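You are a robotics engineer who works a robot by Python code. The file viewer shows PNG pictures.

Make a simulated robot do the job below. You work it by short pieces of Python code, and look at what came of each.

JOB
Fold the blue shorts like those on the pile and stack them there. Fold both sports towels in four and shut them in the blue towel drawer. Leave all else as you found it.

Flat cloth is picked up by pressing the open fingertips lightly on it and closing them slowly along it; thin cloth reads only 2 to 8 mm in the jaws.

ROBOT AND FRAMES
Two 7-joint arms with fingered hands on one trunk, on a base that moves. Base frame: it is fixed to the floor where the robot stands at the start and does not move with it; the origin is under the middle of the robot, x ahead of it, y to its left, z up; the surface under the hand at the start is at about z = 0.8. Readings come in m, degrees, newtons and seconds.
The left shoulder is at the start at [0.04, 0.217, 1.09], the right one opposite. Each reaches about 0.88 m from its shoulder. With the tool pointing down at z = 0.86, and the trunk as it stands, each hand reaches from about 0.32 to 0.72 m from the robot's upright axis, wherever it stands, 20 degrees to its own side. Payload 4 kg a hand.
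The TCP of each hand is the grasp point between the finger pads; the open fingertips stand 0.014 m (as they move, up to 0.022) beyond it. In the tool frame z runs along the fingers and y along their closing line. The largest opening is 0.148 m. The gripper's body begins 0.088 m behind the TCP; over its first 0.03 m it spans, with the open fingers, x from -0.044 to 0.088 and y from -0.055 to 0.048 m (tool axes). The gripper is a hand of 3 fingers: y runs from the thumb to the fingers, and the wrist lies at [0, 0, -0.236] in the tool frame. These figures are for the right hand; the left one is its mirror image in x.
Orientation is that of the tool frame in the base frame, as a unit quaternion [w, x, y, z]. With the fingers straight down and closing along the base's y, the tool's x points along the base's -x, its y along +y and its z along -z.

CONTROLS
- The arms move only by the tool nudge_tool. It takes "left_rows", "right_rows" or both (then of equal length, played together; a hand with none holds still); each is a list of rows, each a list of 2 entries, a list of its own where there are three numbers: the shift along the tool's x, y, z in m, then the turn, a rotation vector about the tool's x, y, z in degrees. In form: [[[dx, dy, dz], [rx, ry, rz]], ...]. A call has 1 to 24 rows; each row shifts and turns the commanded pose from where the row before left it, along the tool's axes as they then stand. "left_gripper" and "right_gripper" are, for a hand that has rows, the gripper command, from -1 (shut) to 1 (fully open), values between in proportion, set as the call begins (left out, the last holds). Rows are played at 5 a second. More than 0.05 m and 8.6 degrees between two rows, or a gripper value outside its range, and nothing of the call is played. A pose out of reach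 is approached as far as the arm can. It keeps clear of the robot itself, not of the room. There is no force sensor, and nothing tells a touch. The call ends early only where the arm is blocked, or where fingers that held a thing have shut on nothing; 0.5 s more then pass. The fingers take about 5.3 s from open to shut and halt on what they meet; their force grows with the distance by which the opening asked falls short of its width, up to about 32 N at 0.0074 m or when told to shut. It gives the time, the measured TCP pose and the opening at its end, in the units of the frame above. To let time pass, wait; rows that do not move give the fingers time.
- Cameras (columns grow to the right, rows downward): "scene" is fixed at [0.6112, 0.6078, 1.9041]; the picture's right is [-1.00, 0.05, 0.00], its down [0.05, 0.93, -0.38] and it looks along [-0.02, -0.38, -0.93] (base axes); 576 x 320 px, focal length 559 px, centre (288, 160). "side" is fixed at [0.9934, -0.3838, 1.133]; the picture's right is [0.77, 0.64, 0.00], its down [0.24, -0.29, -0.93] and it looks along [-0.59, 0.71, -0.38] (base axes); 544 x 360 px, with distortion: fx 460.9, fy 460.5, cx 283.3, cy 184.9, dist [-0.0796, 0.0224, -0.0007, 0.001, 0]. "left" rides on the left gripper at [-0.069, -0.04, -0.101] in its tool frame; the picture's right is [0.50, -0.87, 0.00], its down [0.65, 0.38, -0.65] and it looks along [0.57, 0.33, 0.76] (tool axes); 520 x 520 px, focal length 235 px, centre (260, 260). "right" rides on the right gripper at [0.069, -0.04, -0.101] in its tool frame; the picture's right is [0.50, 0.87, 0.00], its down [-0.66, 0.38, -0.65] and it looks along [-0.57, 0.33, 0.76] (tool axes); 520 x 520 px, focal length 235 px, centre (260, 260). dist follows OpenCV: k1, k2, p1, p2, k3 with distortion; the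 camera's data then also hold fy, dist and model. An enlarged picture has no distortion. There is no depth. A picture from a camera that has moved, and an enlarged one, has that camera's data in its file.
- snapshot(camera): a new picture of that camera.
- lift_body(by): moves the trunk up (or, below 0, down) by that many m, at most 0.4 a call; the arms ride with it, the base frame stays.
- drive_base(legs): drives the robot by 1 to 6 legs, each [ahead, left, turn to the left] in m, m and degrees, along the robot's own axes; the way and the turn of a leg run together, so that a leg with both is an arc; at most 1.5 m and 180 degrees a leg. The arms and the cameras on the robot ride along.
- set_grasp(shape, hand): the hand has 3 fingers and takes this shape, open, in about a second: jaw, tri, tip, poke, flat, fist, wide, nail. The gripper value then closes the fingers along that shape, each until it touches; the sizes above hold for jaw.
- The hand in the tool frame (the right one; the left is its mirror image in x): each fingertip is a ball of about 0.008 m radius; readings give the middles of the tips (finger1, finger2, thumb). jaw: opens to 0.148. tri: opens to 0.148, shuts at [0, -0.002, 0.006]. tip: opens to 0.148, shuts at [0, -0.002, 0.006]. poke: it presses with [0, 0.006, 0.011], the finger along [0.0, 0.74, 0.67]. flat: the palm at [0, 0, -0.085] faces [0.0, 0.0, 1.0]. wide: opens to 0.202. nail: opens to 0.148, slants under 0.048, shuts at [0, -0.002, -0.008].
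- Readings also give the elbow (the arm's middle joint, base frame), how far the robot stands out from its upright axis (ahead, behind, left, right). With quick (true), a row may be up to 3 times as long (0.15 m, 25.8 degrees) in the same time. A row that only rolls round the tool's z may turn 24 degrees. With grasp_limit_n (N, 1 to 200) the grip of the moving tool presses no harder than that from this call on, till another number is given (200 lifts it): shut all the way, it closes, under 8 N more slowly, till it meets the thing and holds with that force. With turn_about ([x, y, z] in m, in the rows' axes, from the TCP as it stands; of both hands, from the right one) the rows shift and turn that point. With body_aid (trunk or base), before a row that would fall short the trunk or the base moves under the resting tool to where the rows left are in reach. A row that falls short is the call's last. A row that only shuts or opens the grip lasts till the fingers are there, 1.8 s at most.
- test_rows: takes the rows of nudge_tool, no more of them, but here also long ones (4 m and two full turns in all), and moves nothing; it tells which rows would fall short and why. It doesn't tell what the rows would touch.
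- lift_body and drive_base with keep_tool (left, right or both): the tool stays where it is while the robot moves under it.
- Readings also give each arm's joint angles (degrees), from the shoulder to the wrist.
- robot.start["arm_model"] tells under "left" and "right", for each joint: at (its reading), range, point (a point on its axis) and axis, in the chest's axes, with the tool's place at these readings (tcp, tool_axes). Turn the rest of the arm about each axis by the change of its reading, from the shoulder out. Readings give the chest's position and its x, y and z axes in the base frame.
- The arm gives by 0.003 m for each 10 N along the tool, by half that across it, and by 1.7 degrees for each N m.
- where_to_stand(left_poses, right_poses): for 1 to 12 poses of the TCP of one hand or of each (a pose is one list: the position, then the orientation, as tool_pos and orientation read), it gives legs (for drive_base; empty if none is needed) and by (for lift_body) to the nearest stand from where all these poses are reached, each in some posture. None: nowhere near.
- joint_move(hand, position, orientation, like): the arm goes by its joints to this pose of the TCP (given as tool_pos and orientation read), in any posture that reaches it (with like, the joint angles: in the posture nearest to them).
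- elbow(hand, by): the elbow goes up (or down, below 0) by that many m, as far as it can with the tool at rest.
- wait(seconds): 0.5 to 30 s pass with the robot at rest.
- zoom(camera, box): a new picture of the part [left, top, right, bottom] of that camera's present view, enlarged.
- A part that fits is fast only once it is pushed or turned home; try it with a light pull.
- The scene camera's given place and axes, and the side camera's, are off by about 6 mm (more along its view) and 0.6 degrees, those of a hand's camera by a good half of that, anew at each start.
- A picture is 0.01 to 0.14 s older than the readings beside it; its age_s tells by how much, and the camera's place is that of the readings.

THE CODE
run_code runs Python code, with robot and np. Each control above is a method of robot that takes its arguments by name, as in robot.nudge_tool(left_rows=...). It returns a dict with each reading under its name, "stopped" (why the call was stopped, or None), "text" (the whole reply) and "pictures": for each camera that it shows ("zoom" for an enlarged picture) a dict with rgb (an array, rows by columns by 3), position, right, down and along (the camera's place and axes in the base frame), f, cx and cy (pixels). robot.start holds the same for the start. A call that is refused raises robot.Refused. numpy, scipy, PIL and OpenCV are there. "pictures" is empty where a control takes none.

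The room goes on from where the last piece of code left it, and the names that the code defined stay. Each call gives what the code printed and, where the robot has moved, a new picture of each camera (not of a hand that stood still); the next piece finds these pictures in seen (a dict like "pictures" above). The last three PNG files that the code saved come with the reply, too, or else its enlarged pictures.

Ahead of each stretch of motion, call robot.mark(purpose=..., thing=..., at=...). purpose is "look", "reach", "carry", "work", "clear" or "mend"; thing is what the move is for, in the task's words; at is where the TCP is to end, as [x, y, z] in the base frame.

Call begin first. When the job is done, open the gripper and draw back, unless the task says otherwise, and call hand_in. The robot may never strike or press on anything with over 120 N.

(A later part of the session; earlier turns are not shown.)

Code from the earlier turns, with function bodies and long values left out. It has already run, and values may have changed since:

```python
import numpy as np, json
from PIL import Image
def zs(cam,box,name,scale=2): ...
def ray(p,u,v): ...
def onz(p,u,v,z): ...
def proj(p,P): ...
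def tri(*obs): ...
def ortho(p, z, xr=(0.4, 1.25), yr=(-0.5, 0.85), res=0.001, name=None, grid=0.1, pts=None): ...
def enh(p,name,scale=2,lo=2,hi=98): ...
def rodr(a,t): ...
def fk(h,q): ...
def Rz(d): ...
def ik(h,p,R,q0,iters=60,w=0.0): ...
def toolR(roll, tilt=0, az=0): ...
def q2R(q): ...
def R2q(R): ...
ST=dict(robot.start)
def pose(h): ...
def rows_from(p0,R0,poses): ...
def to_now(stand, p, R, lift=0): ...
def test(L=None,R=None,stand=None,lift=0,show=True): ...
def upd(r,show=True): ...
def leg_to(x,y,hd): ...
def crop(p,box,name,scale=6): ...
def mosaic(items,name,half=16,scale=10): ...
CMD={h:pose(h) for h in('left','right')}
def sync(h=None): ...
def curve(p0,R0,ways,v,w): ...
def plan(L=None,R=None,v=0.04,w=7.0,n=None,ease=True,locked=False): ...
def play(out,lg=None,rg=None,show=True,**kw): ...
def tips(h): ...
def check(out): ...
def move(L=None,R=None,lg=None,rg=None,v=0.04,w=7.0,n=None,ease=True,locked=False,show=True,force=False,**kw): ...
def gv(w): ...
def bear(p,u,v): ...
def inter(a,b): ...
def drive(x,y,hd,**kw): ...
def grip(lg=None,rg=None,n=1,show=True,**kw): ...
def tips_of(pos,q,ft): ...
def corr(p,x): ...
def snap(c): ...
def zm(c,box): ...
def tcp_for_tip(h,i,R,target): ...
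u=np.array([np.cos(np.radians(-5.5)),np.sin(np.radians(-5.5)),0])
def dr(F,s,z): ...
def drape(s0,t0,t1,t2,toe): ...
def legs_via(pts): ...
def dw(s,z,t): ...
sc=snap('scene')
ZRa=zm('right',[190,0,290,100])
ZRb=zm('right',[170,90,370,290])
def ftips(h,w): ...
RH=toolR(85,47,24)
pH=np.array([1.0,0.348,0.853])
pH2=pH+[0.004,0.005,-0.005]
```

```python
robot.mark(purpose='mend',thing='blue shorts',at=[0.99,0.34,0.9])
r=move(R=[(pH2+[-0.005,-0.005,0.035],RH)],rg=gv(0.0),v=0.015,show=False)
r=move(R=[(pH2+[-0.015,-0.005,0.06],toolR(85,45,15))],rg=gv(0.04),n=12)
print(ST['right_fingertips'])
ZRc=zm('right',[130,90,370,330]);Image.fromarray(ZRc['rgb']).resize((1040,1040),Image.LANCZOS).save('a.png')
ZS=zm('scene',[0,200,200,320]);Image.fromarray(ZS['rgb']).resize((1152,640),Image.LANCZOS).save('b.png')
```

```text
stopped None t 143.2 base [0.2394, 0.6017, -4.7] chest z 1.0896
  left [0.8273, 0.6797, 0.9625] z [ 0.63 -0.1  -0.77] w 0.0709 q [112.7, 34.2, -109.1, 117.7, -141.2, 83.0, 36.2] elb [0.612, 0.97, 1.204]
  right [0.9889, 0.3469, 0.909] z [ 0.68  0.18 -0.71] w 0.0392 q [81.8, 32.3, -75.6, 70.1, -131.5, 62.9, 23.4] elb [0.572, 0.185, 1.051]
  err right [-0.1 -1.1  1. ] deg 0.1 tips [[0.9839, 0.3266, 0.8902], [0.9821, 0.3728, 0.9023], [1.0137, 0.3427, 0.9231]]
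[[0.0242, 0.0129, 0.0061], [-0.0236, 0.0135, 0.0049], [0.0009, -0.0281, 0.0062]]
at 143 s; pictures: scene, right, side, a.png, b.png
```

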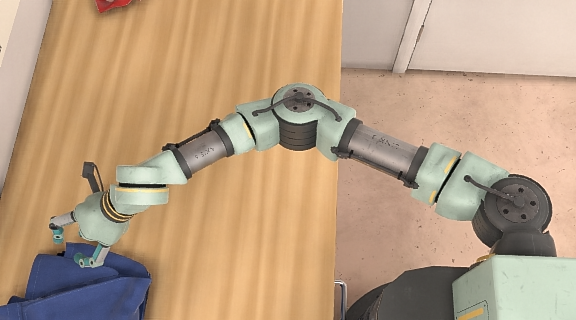

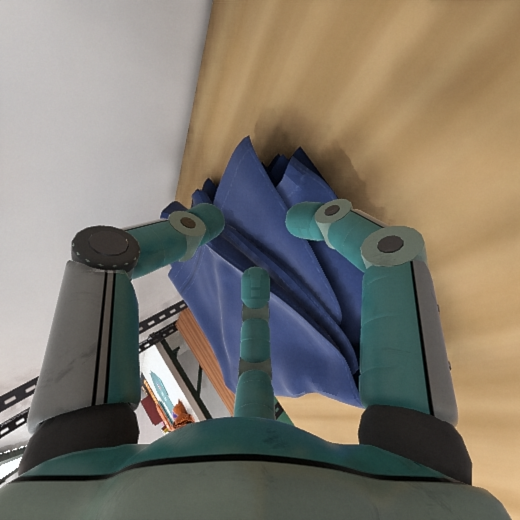

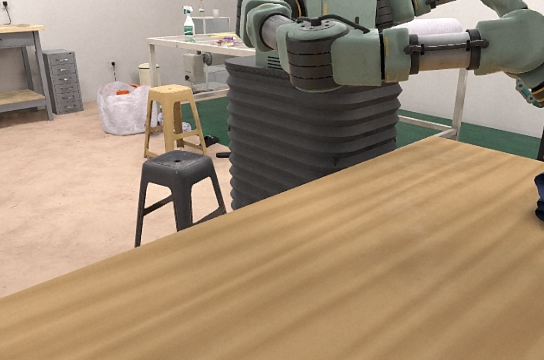

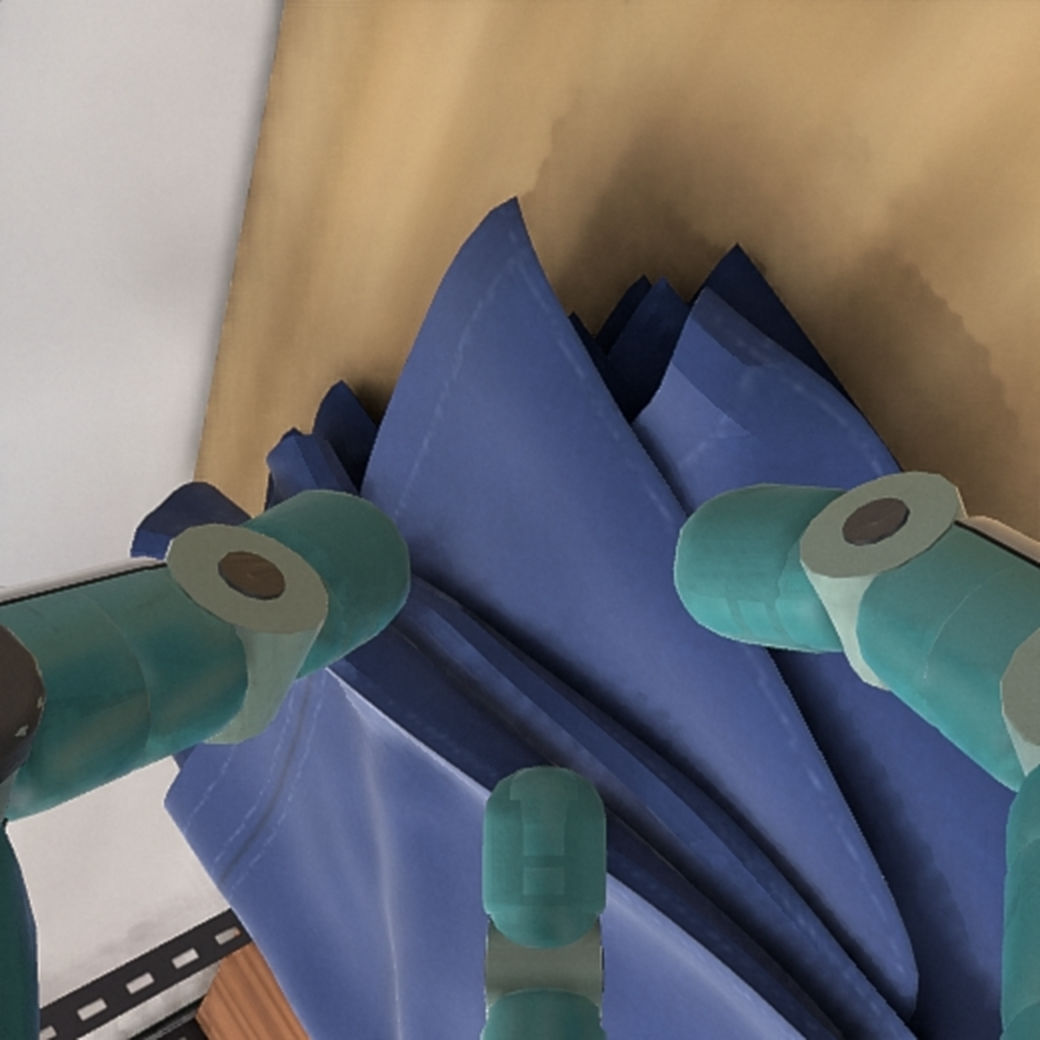

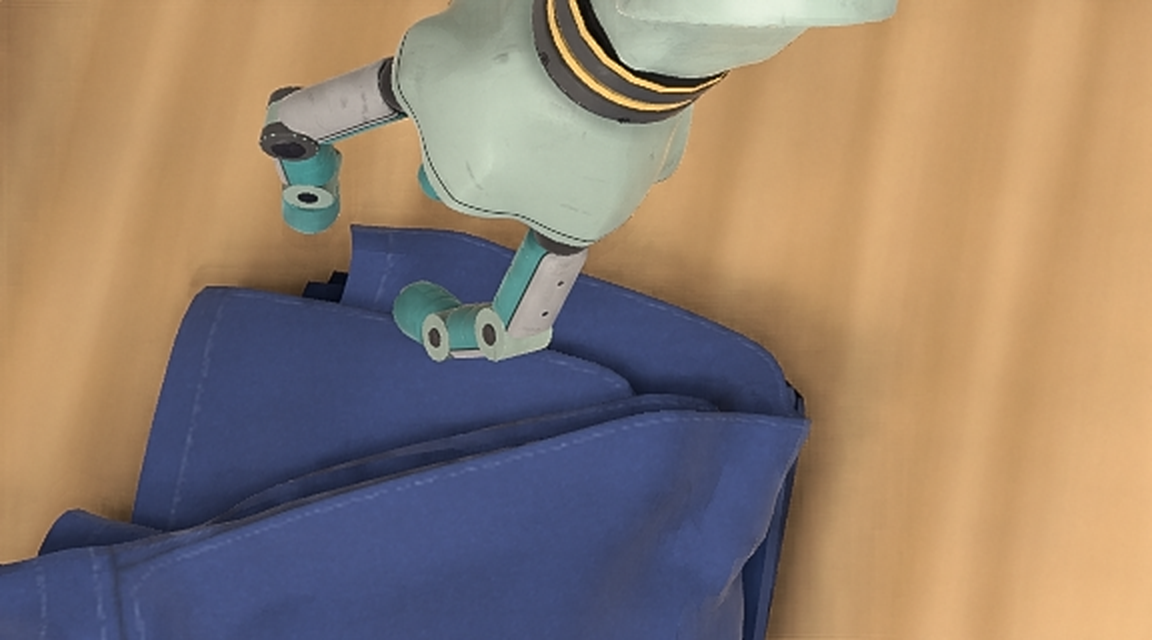

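```python
print(tri((ZRc,705/2,287/2),(ZS,351/2,225/2)),tri((ZRc,516/2,197/2),(ZS,205/2,288/2)))
ortho(ZS,0.835,xr=(0.82,1.18),yr=(0.3,0.5),res=0.0004,name='a.png',grid=0.02)
RD=toolR(40,35,10);F=ftips('right',0.07);off=F@RD.T;print(off.round(3))
i0=int(np.argmin(off[:,2]))
t0=np.array([0.95,0.366,0.826])
robot.mark(purpose='mend',thing='blue shorts',at=(t0-off[i0]).round(3).tolist())
r=move(R=[(t0-off[i0]+[0,-0.003,0.03],RD),(t0-off[i0],RD)],rg=gv(0.07),v=0.012,w=7)
ZS=zm('scene',[0,200,200,320]);Image.fromarray(ZS['rgb']).resize((1152,640),Image.LANCZOS).save('b.png')
```

```text
(array([1.03414598, 0.32953024, 0.84247279]), [0.0011795376976975413, 0.0011795376976973817]) (array([1.08882676, 0.34766501, 0.83166384]), [0.0009351978536102614, 0.0009351978536097848])
[[-0.031 -0.006 -0.03 ]
 [ 0.014  0.04   0.007]
 [ 0.027 -0.033  0.007]]
stopped None t 145.8 base [0.2392, 0.6017, -4.7] chest z 1.0897
  left [0.8261, 0.6799, 0.9631] z [ 0.63 -0.1  -0.77] w 0.0709 q [112.5, 34.1, -109.1, 117.4, -141.1, 82.8, 36.1] elb [0.613, 0.969, 1.203]
  right [0.9791, 0.3704, 0.8649] z [ 0.56  0.1  -0.82] w 0.0673 q [79.3, 24.5, -72.6, 63.1, -139.6, 76.2, 62.6] elb [0.593, 0.228, 1.035]
  err right [-2.2 -1.1  9.3] deg 0.3 tips [[0.9526, 0.364, 0.8406], [0.9941, 0.4091, 0.8725], [1.0057, 0.3384, 0.8723]]
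at 146 s; pictures: scene, right, side, a.png, b.png
```

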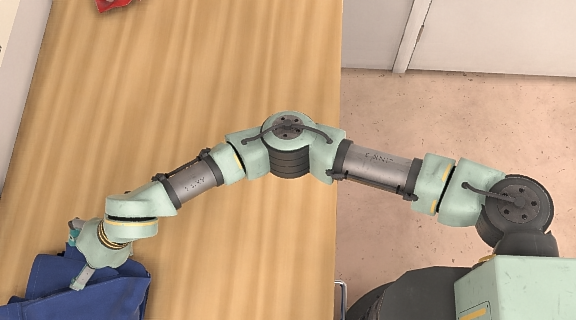

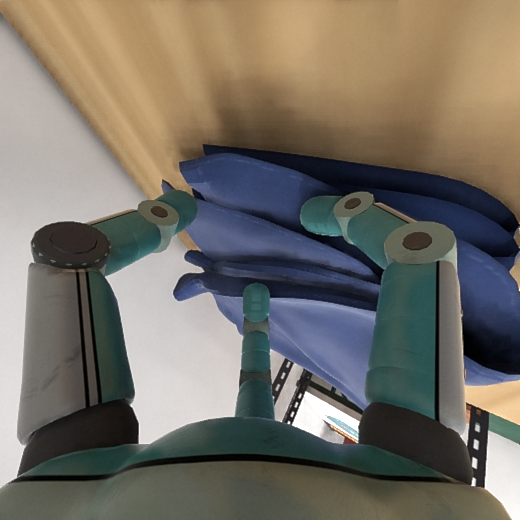

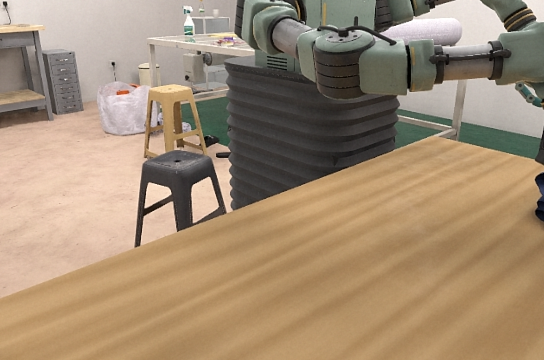

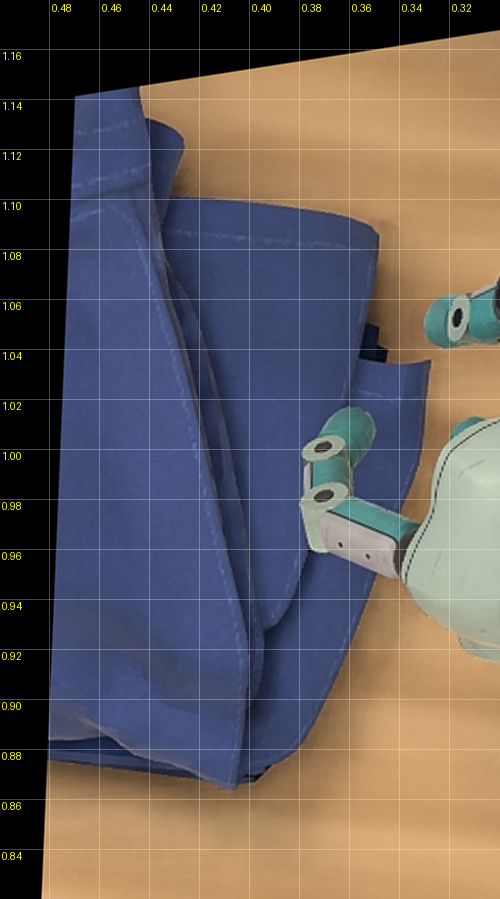

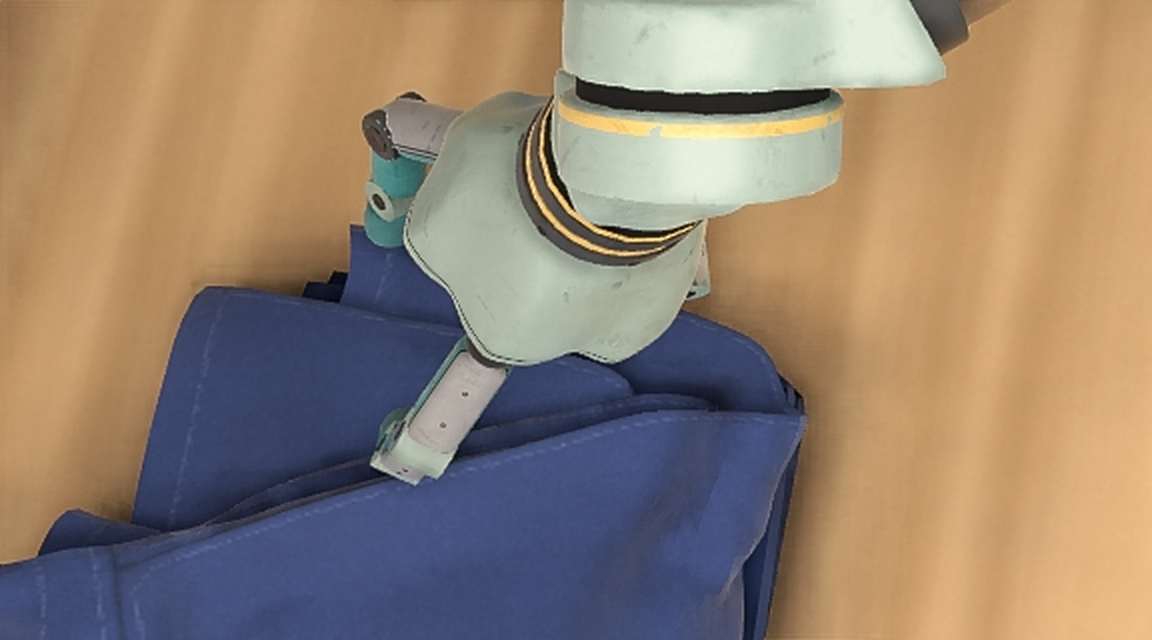

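```python
c0=CMD['right'][0]
r=move(R=[(c0+[0,0,0.011],RD)],n=2)
robot.mark(purpose='mend',thing='blue shorts',at=(c0+0.035*u+[0,0.003,0.011]).round(3).tolist())
r=move(R=[(c0+0.035*u+[0,0.003,0.011],RD)],v=0.006)
ZS=zm('scene',[0,200,200,320]);Image.fromarray(ZS['rgb']).resize((1152,640),Image.LANCZOS).save('b.png')
```

```text
stopped None t 146.8 base [0.2395, 0.6017, -4.7] chest z 1.0896
  left [0.8268, 0.6804, 0.9623] z [ 0.63 -0.1  -0.77] w 0.0709 q [112.7, 34.2, -109.1, 117.8, -141.3, 83.0, 36.3] elb [0.613, 0.97, 1.204]
  right [0.9825, 0.3704, 0.8718] z [ 0.57  0.1  -0.82] w 0.0673 q [79.9, 24.7, -72.6, 63.6, -139.7, 76.5, 62.7] elb [0.593, 0.227, 1.039]
  err right [ 1.2 -1.1  5.2] deg 0.2 tips [[0.952, 0.3654, 0.8422], [0.9974, 0.4091, 0.8795], [1.0092, 0.3385, 0.8794]]
stopped None t 148.8 base [0.2394, 0.6017, -4.7] chest z 1.0896
  left [0.8263, 0.6806, 0.9625] z [ 0.63 -0.1  -0.77] w 0.0709 q [112.6, 34.2, -109.1, 117.6, -141.2, 83.0, 36.2] elb [0.613, 0.97, 1.204]
  right [1.0145, 0.3712, 0.8719] z [ 0.56  0.1  -0.82] w 0.0688 q [81.7, 17.4, -71.3, 46.6, -135.3, 73.2, 53.6] elb [0.612, 0.27, 1.048]
  err right [-1.6  0.   5.3] deg 0.5 tips [[0.983, 0.3678, 0.8415], [1.0296, 0.4099, 0.8796], [1.0412, 0.3392, 0.8791]]
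at 149 s; pictures: scene, right, side, b.png
```

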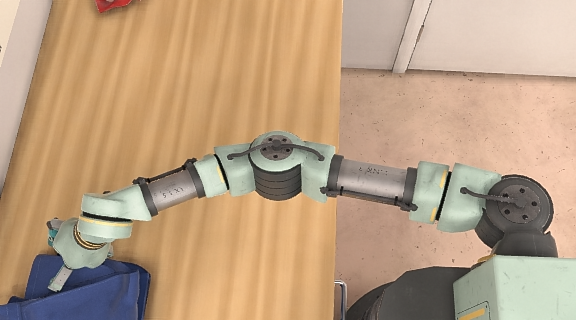

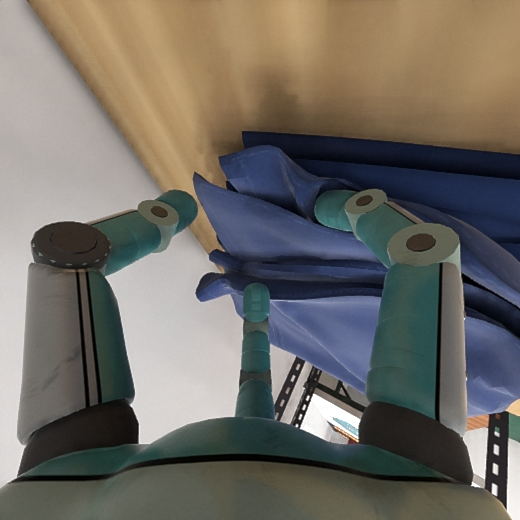

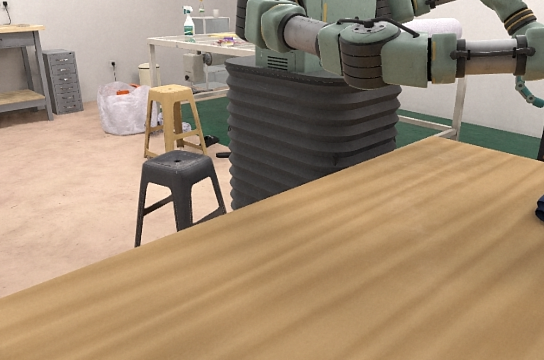

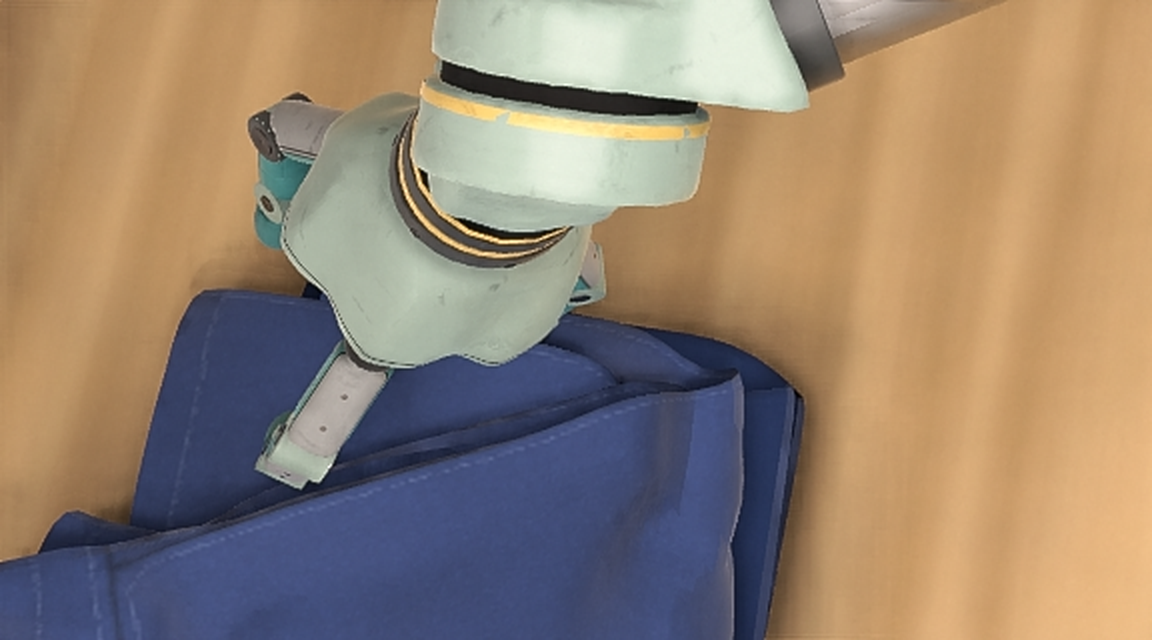

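```python
c1=CMD['right'][0]
r=move(R=[(c1+[0,0,0.03],RD),(c1+[0.012,-0.003,0.045],toolR(40,40,10))],v=0.015)
ZRc=zm('right',[130,90,400,360]);Image.fromarray(ZRc['rgb']).resize((1040,1040),Image.LANCZOS).save('a.png')
ZS=zm('scene',[0,200,200,320]);Image.fromarray(ZS['rgb']).resize((1152,640),Image.LANCZOS).save('b.png')
```

```text
stopped None t 150.4 base [0.2394, 0.6017, -4.7] chest z 1.0896
  left [0.8269, 0.6803, 0.9622] z [ 0.63 -0.1  -0.77] w 0.0709 q [112.7, 34.3, -109.1, 117.9, -141.3, 83.1, 36.3] elb [0.612, 0.97, 1.204]
  right [1.0283, 0.3668, 0.913] z [ 0.63  0.11 -0.77] w 0.0691 q [83.5, 19.2, -69.9, 49.7, -136.2, 71.1, 55.7] elb [0.609, 0.259, 1.061]
  err right [ 0.2 -1.4  1.4] deg 0.2 tips [[1.0003, 0.3613, 0.882], [1.0426, 0.4053, 0.9226], [1.0542, 0.3347, 0.9222]]
at 150 s; pictures: scene, right, side, a.png, b.png
```

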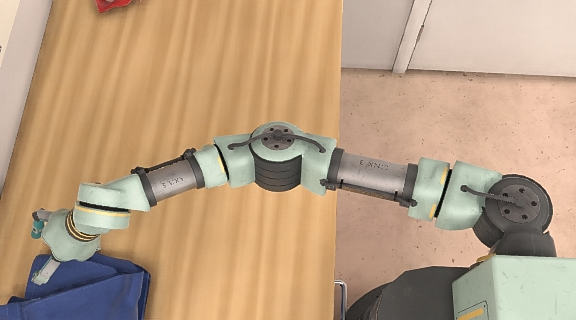

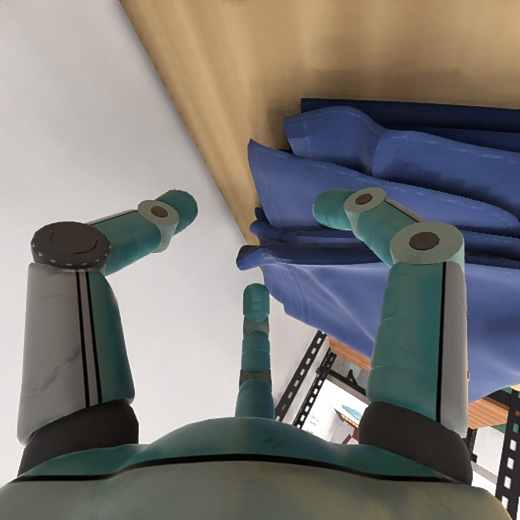

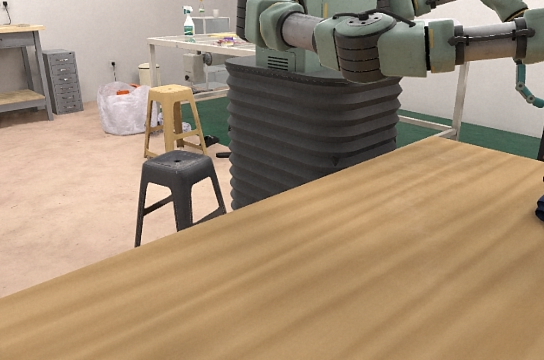

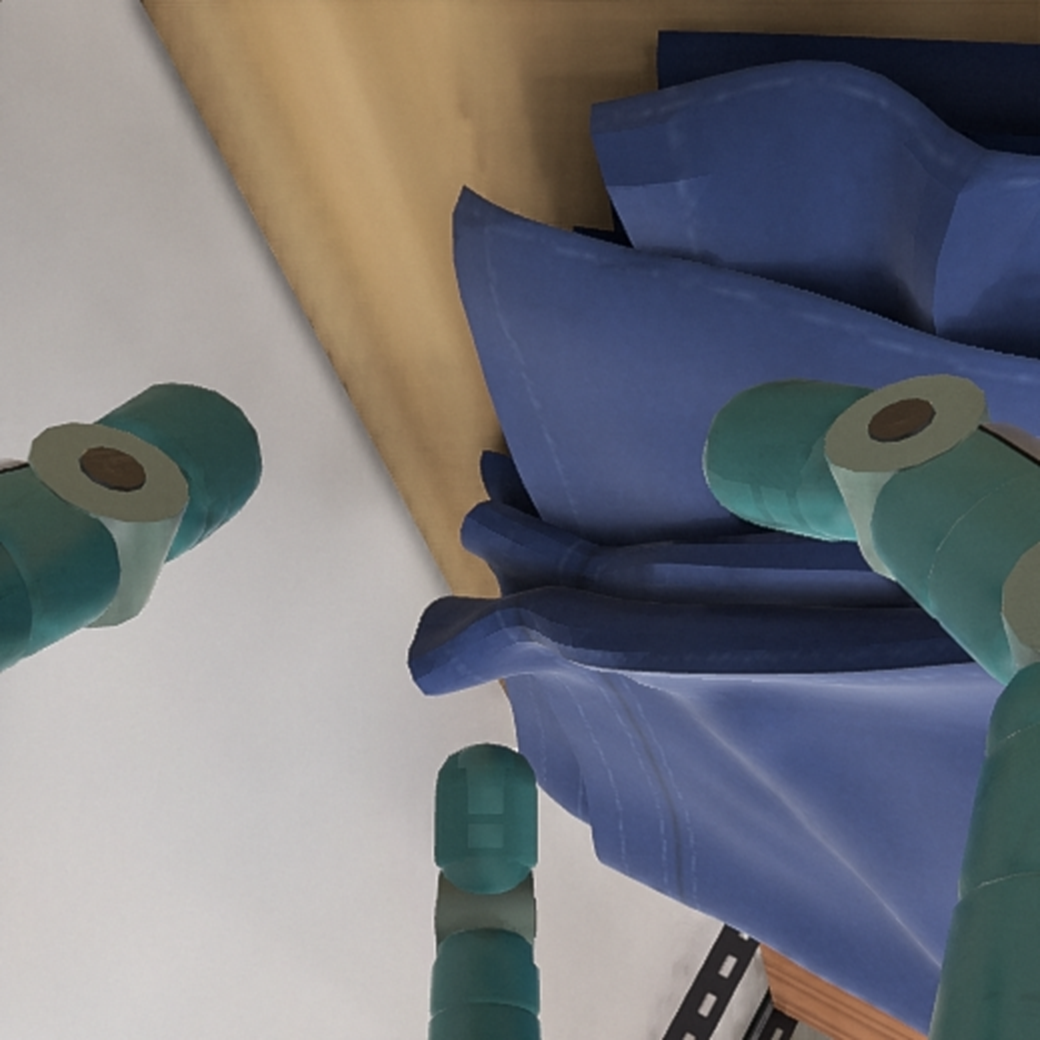

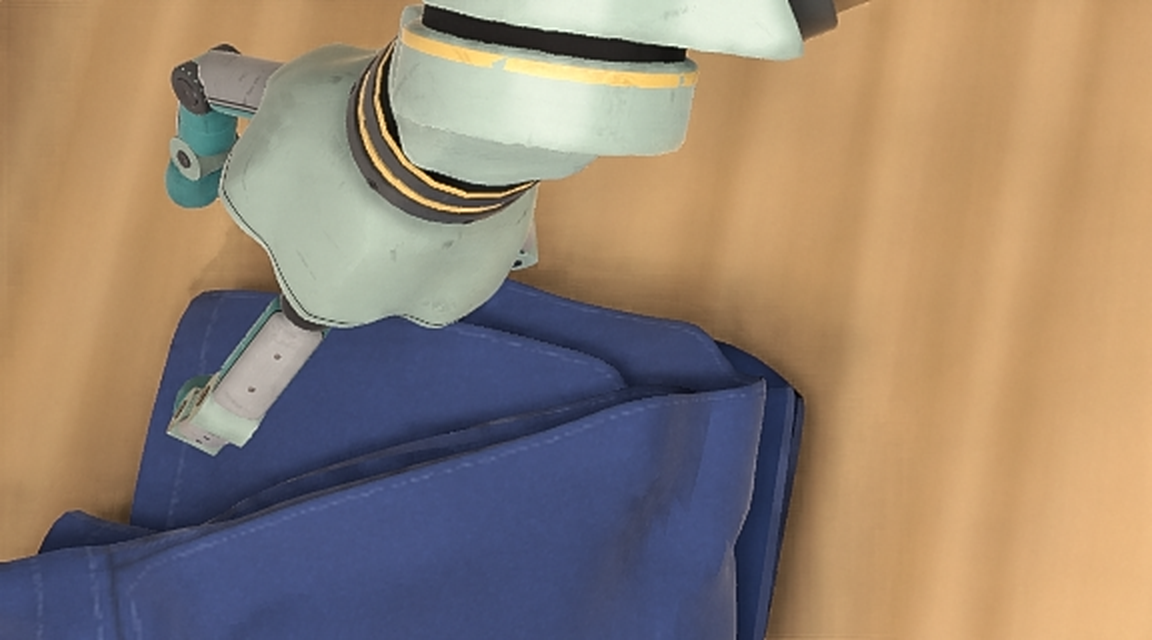

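```python
sc=snap('scene');print('wall',[onz(sc,a,b,0).round(3) for a,b in[(345,68),(400,72),(480,72),(570,76)]])
robot.mark(purpose='reach',thing='white sports towel',at=[0.66,-0.30,1.03])
r=move(R=[((0.97,0.34,0.96),toolR(30,30,5)),((0.68,0.16,1.03),toolR(-35,0,0))],L=[((0.80,0.66,0.97),toolR(54,32,-8)),((0.72,0.66,0.98),toolR(54,10,-8))],v=0.045,w=8,rg=1)
print(ST['stands out'])
r=drive(0.222,0.15,-6)
```

```text
wall [array([ 0.352, -0.552,  0.   ]), array([ 0.139, -0.524,  0.   ]), array([-0.173, -0.509,  0.   ]), array([-0.518, -0.475,  0.   ])]
stopped None t 154.2 base [0.2394, 0.6017, -4.7] chest z 1.0896
  left [0.7199, 0.66, 0.9806] z [ 0.17 -0.02 -0.98] w 0.0709 q [117.1, 28.9, -102.3, 111.1, -106.9, 96.8, 18.9] elb [0.613, 0.939, 1.237]
  right [0.6799, 0.1578, 1.0304] z [ 0.  0. -1.] w 0.1476 q [110.8, 60.1, -87.1, 90.6, -135.5, 143.2, 96.3] elb [0.433, 0.065, 1.166]
  err left [-0.1  0.   0.6] deg 0.2 tips [[0.7264, 0.7027, 0.9744], [0.6821, 0.643, 0.9689], [0.7555, 0.6351, 0.9814]]
  err right [-0.1 -2.2  0.4] deg 0.2 tips [[0.6442, 0.2316, 1.0251], [0.761, 0.1508, 1.025], [0.6327, 0.0895, 1.0248]]
[0.56, 0.28, 0.43, 0.59]
stopped None t 157.5 base [0.2263, 0.1583, -5.9] chest z 1.0896
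  left [0.7048, 0.2065, 0.9805] z [ 0.17 -0.02 -0.98] w 0.0709 q [117.1, 28.8, -102.3, 111.0, -106.9, 96.8, 18.9] elb [0.602, 0.487, 1.237]
  right [0.6556, -0.295, 1.0296] z [ 0.  0. -1.] w 0.1476 q [110.8, 60.3, -87.1, 90.7, -135.4, 143.2, 96.4] elb [0.407, -0.383, 1.165]
at 158 s; pictures: scene, right, left, side
```

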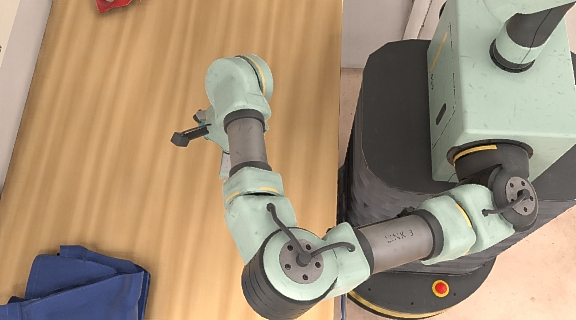

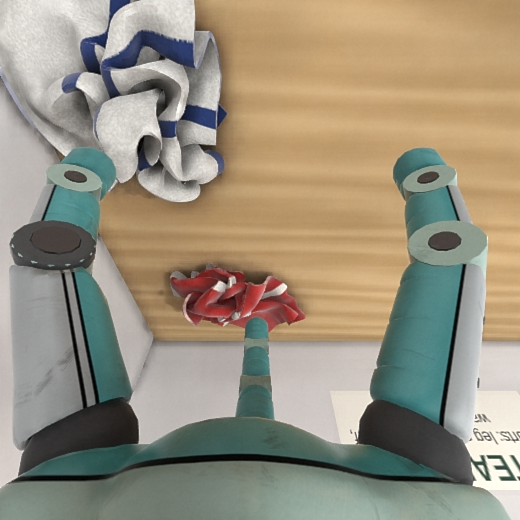

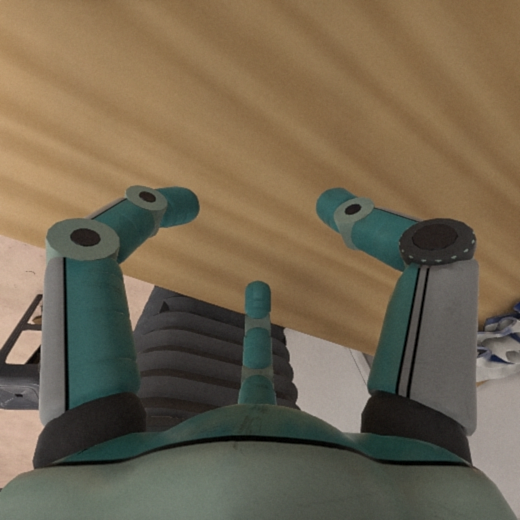

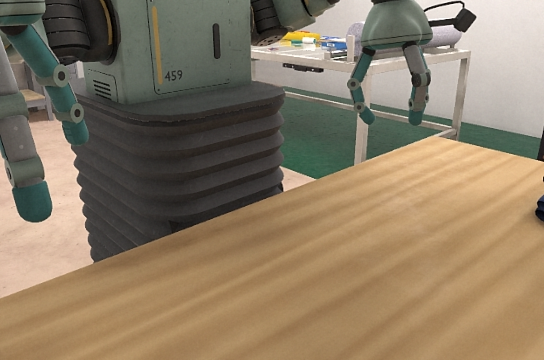

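```python
PW1=snap('right');ZW1=zm('right',[0,0,250,250]);Image.fromarray(ZW1['rgb']).resize((1040,1040),Image.LANCZOS).save('a.png')
ortho(PW1,0.83,xr=(0.4,1.2),yr=(-0.7,-0.1),res=0.0008,name='b.png',grid=0.05)
ZW2=zm('left',[460,290,520,400]);Image.fromarray(ZW2['rgb']).resize((1040,1040),Image.LANCZOS).rotate(180).save('c.png')
```

```text
at 158 s; pictures: a.png, b.png, c.png
```

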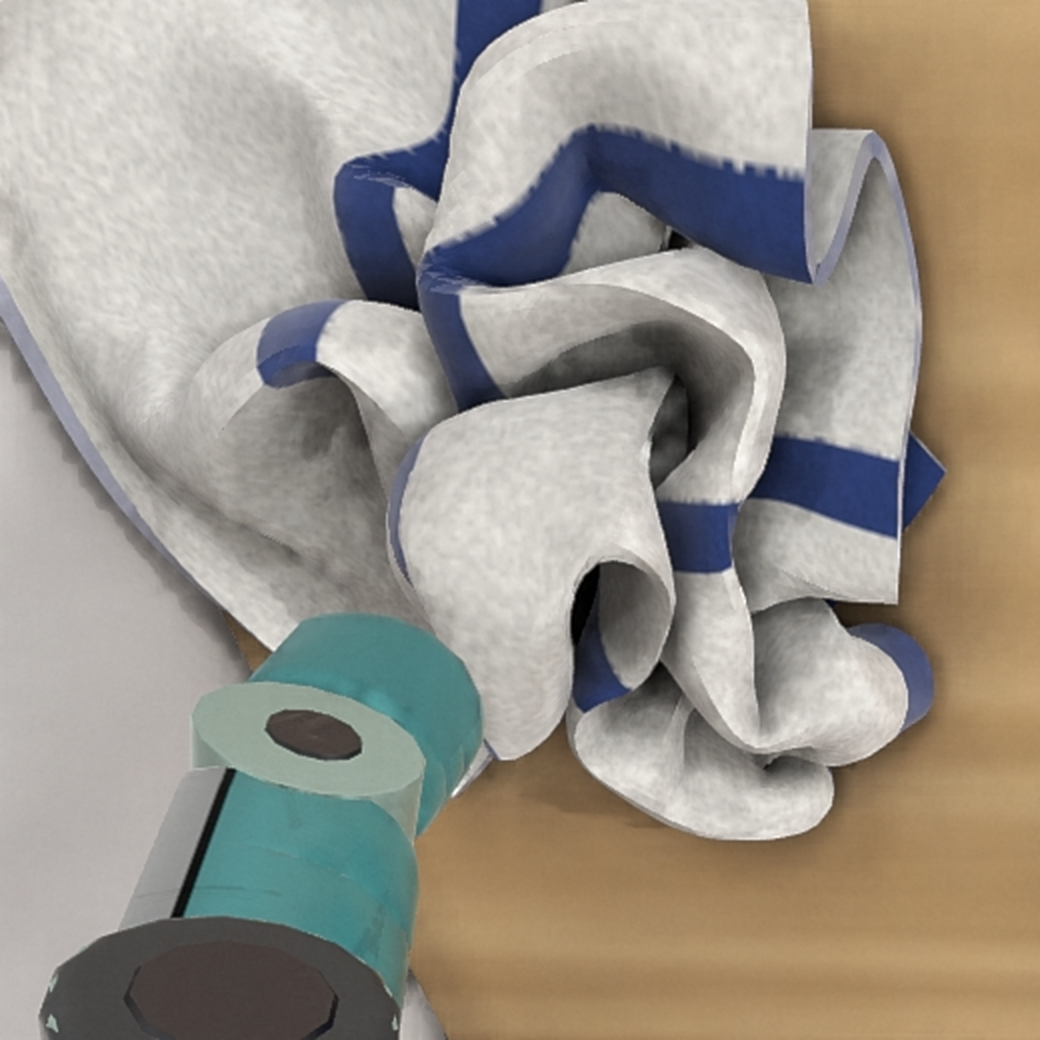

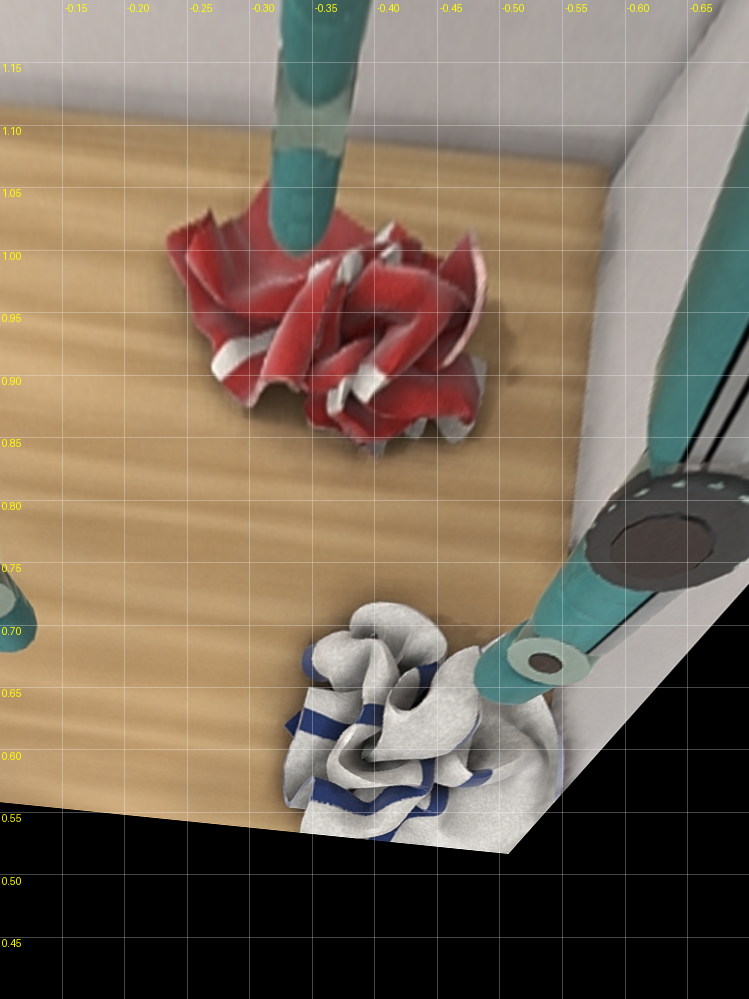

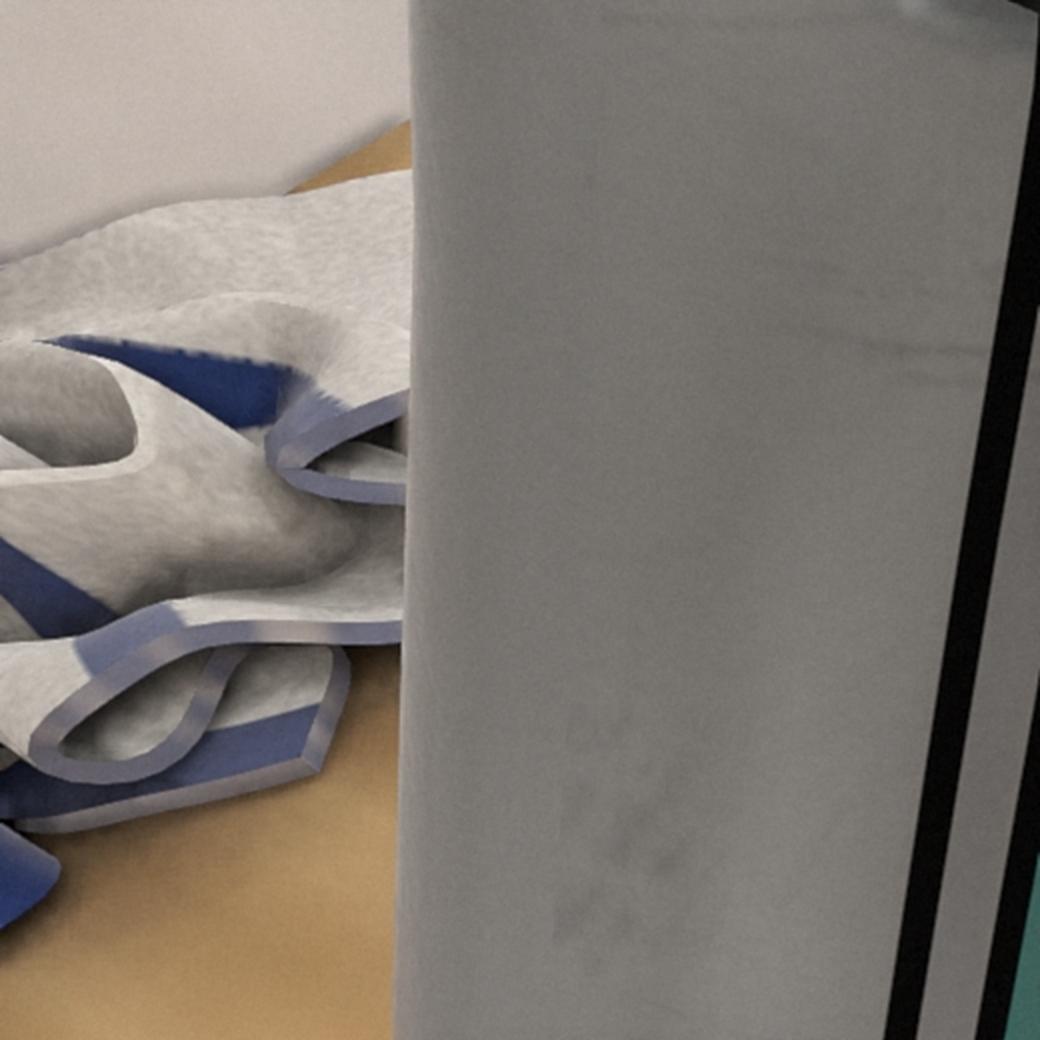

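```python
robot.mark(purpose='reach',thing='white sports towel',at=[0.52,-0.33,0.99])
r=move(R=[((0.52,-0.33,0.99),toolR(-50,0,0))],v=0.035)
PW2=snap('right');ZW3=zm('right',[70,0,370,300]);Image.fromarray(ZW3['rgb']).resize((1040,1040),Image.LANCZOS).save('a.png')
ortho(PW2,0.83,xr=(0.38,0.8),yr=(-0.65,-0.25),res=0.0004,name='b.png',grid=0.05)
```

```text
stopped None t 159.3 base [0.2263, 0.1583, -5.9] chest z 1.0895
  left [0.7051, 0.2078, 0.9803] z [ 0.17 -0.03 -0.98] w 0.0709 q [117.0, 28.9, -102.4, 110.9, -106.9, 96.7, 18.7] elb [0.602, 0.488, 1.236]
  right [0.5199, -0.3289, 0.9902] z [ 0.  0. -1.] w 0.1476 q [112.2, 83.0, -86.7, 115.3, -133.8, 144.7, 112.0] elb [0.278, -0.427, 1.12]
  err right [-0.1  1.1  0.2] deg 0.3 tips [[0.505, -0.2483, 0.9848], [0.5963, -0.3571, 0.9851], [0.4563, -0.3822, 0.9843]]
at 159 s; pictures: scene, right, side, a.png, b.png
```

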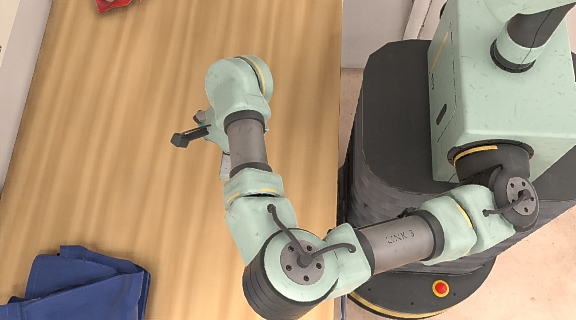

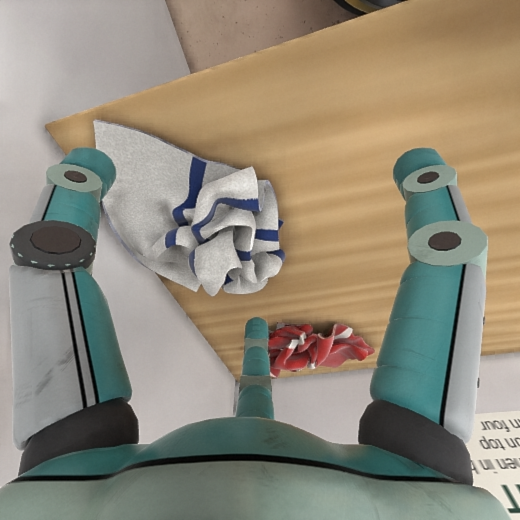

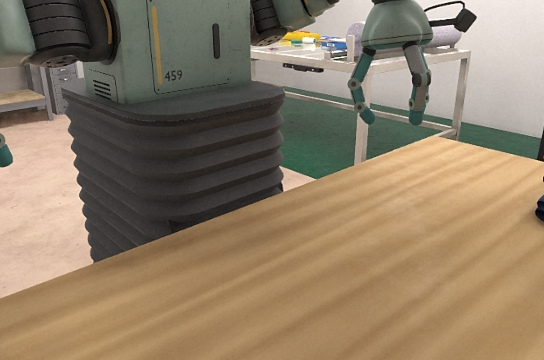

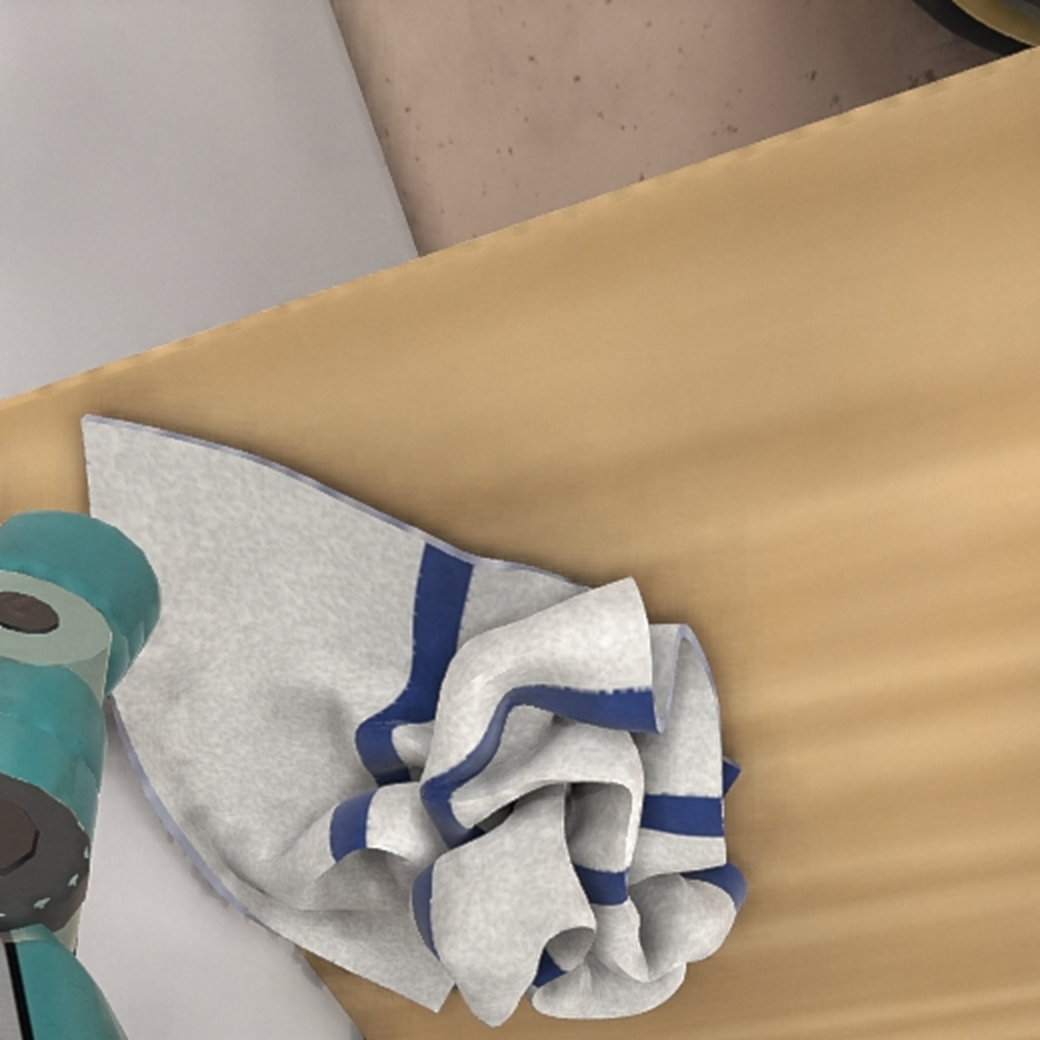

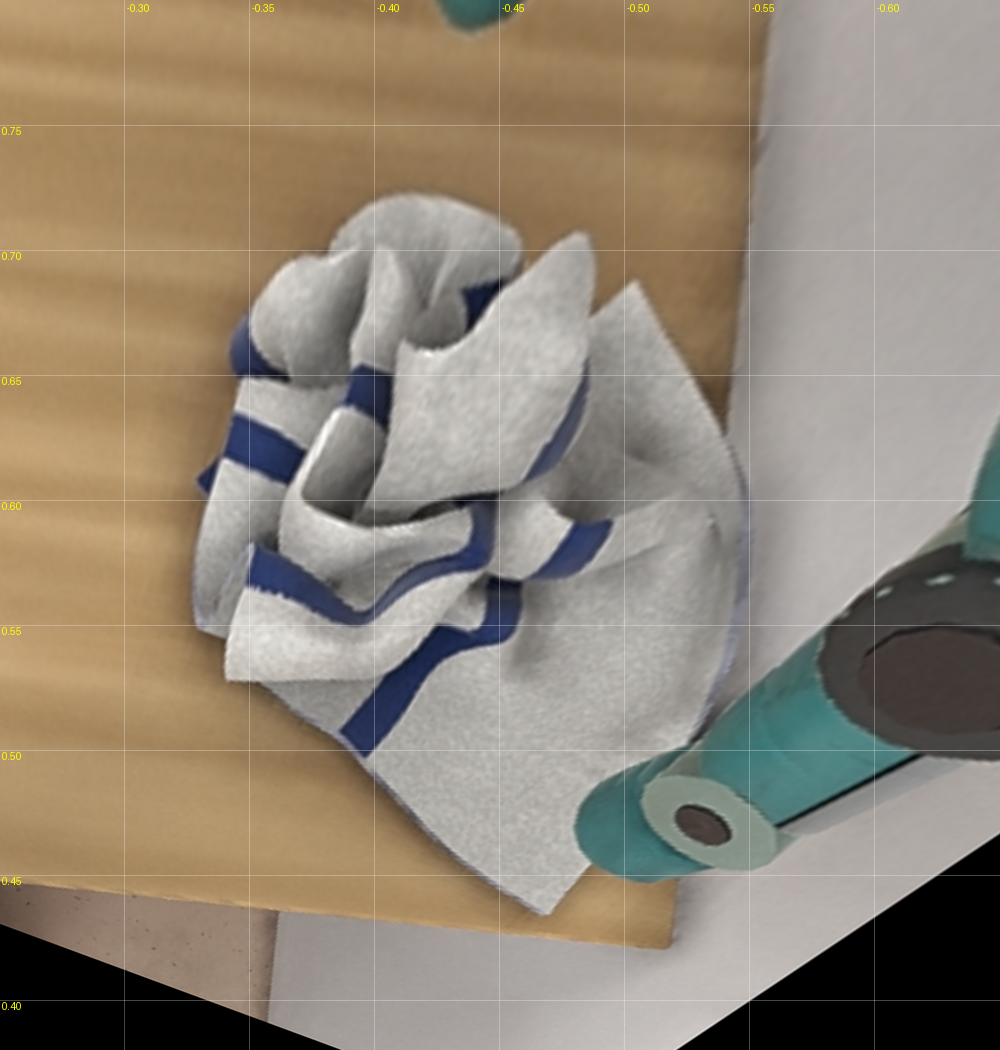

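```python
C1=onz(PW2,94,120.5,0.803);e1=onz(PW2,130,128,0.803)-C1;e1/=np.linalg.norm(e1)
print(C1,np.degrees(np.arctan2(e1[1],e1[0])),'C2',onz(PW2,196.5,292,0.803),'stripe',onz(PW2,193.5,157,0.803),onz(PW2,206,162,0.803),'table corner',onz(PW2,45,124,0.8))
n1=np.array([e1[1],-e1[0],0]);c=C1+0.043*e1+0.006*n1
az_out=np.degrees(np.arctan2(-n1[1],-n1[0]));RC=toolR(az_out-150);print(c,az_out)
robot.mark(purpose='reach',thing='white sports towel',at=[round(c[0],3),round(c[1],3),0.815])
r=move(R=[((0.485,-0.41,0.93),toolR(-25)),((c[0],c[1],0.86),RC)],rg=gv(0.052),n=18)
print(ST['stands out'])
ortho(snap('right'),0.803,xr=(0.38,0.62),yr=(-0.58,-0.34),res=0.0003,name='b.png',grid=0.05,pts=tips('right'))
```

```text
[ 0.43278509 -0.48581397  0.803     ] 58.46591629628151 C2 [ 0.71286478 -0.52443205  0.803     ] stripe [ 0.50249839 -0.4054042   0.803     ] [ 0.51266    -0.39440814  0.803     ] table corner [ 0.4167228  -0.54048389  0.8       ]
[ 0.46038831 -0.45230185  0.803     ] 148.4659162962815
stopped None t 163.2 base [0.2263, 0.1583, -5.9] chest z 1.0885
  left [0.7048, 0.2073, 0.9804] z [ 0.17 -0.03 -0.98] w 0.0709 q [117.1, 28.9, -102.3, 110.7, -106.8, 96.8, 18.6] elb [0.602, 0.488, 1.236]
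  right [0.4611, -0.4518, 0.8603] z [-0.  0. -1.] w 0.0522 q [103.1, 99.3, -99.0, 105.7, -129.6, 115.9, 53.8] elb [0.181, -0.424, 1.078]
  err right [0.7 0.5 0.3] deg 0.3 tips [[0.4319, -0.434, 0.8554], [0.4906, -0.4354, 0.8538], [0.4611, -0.4867, 0.8534]]
[0.55, 0.28, 0.43, 0.66]
at 163 s; pictures: scene, right, side, b.png
```

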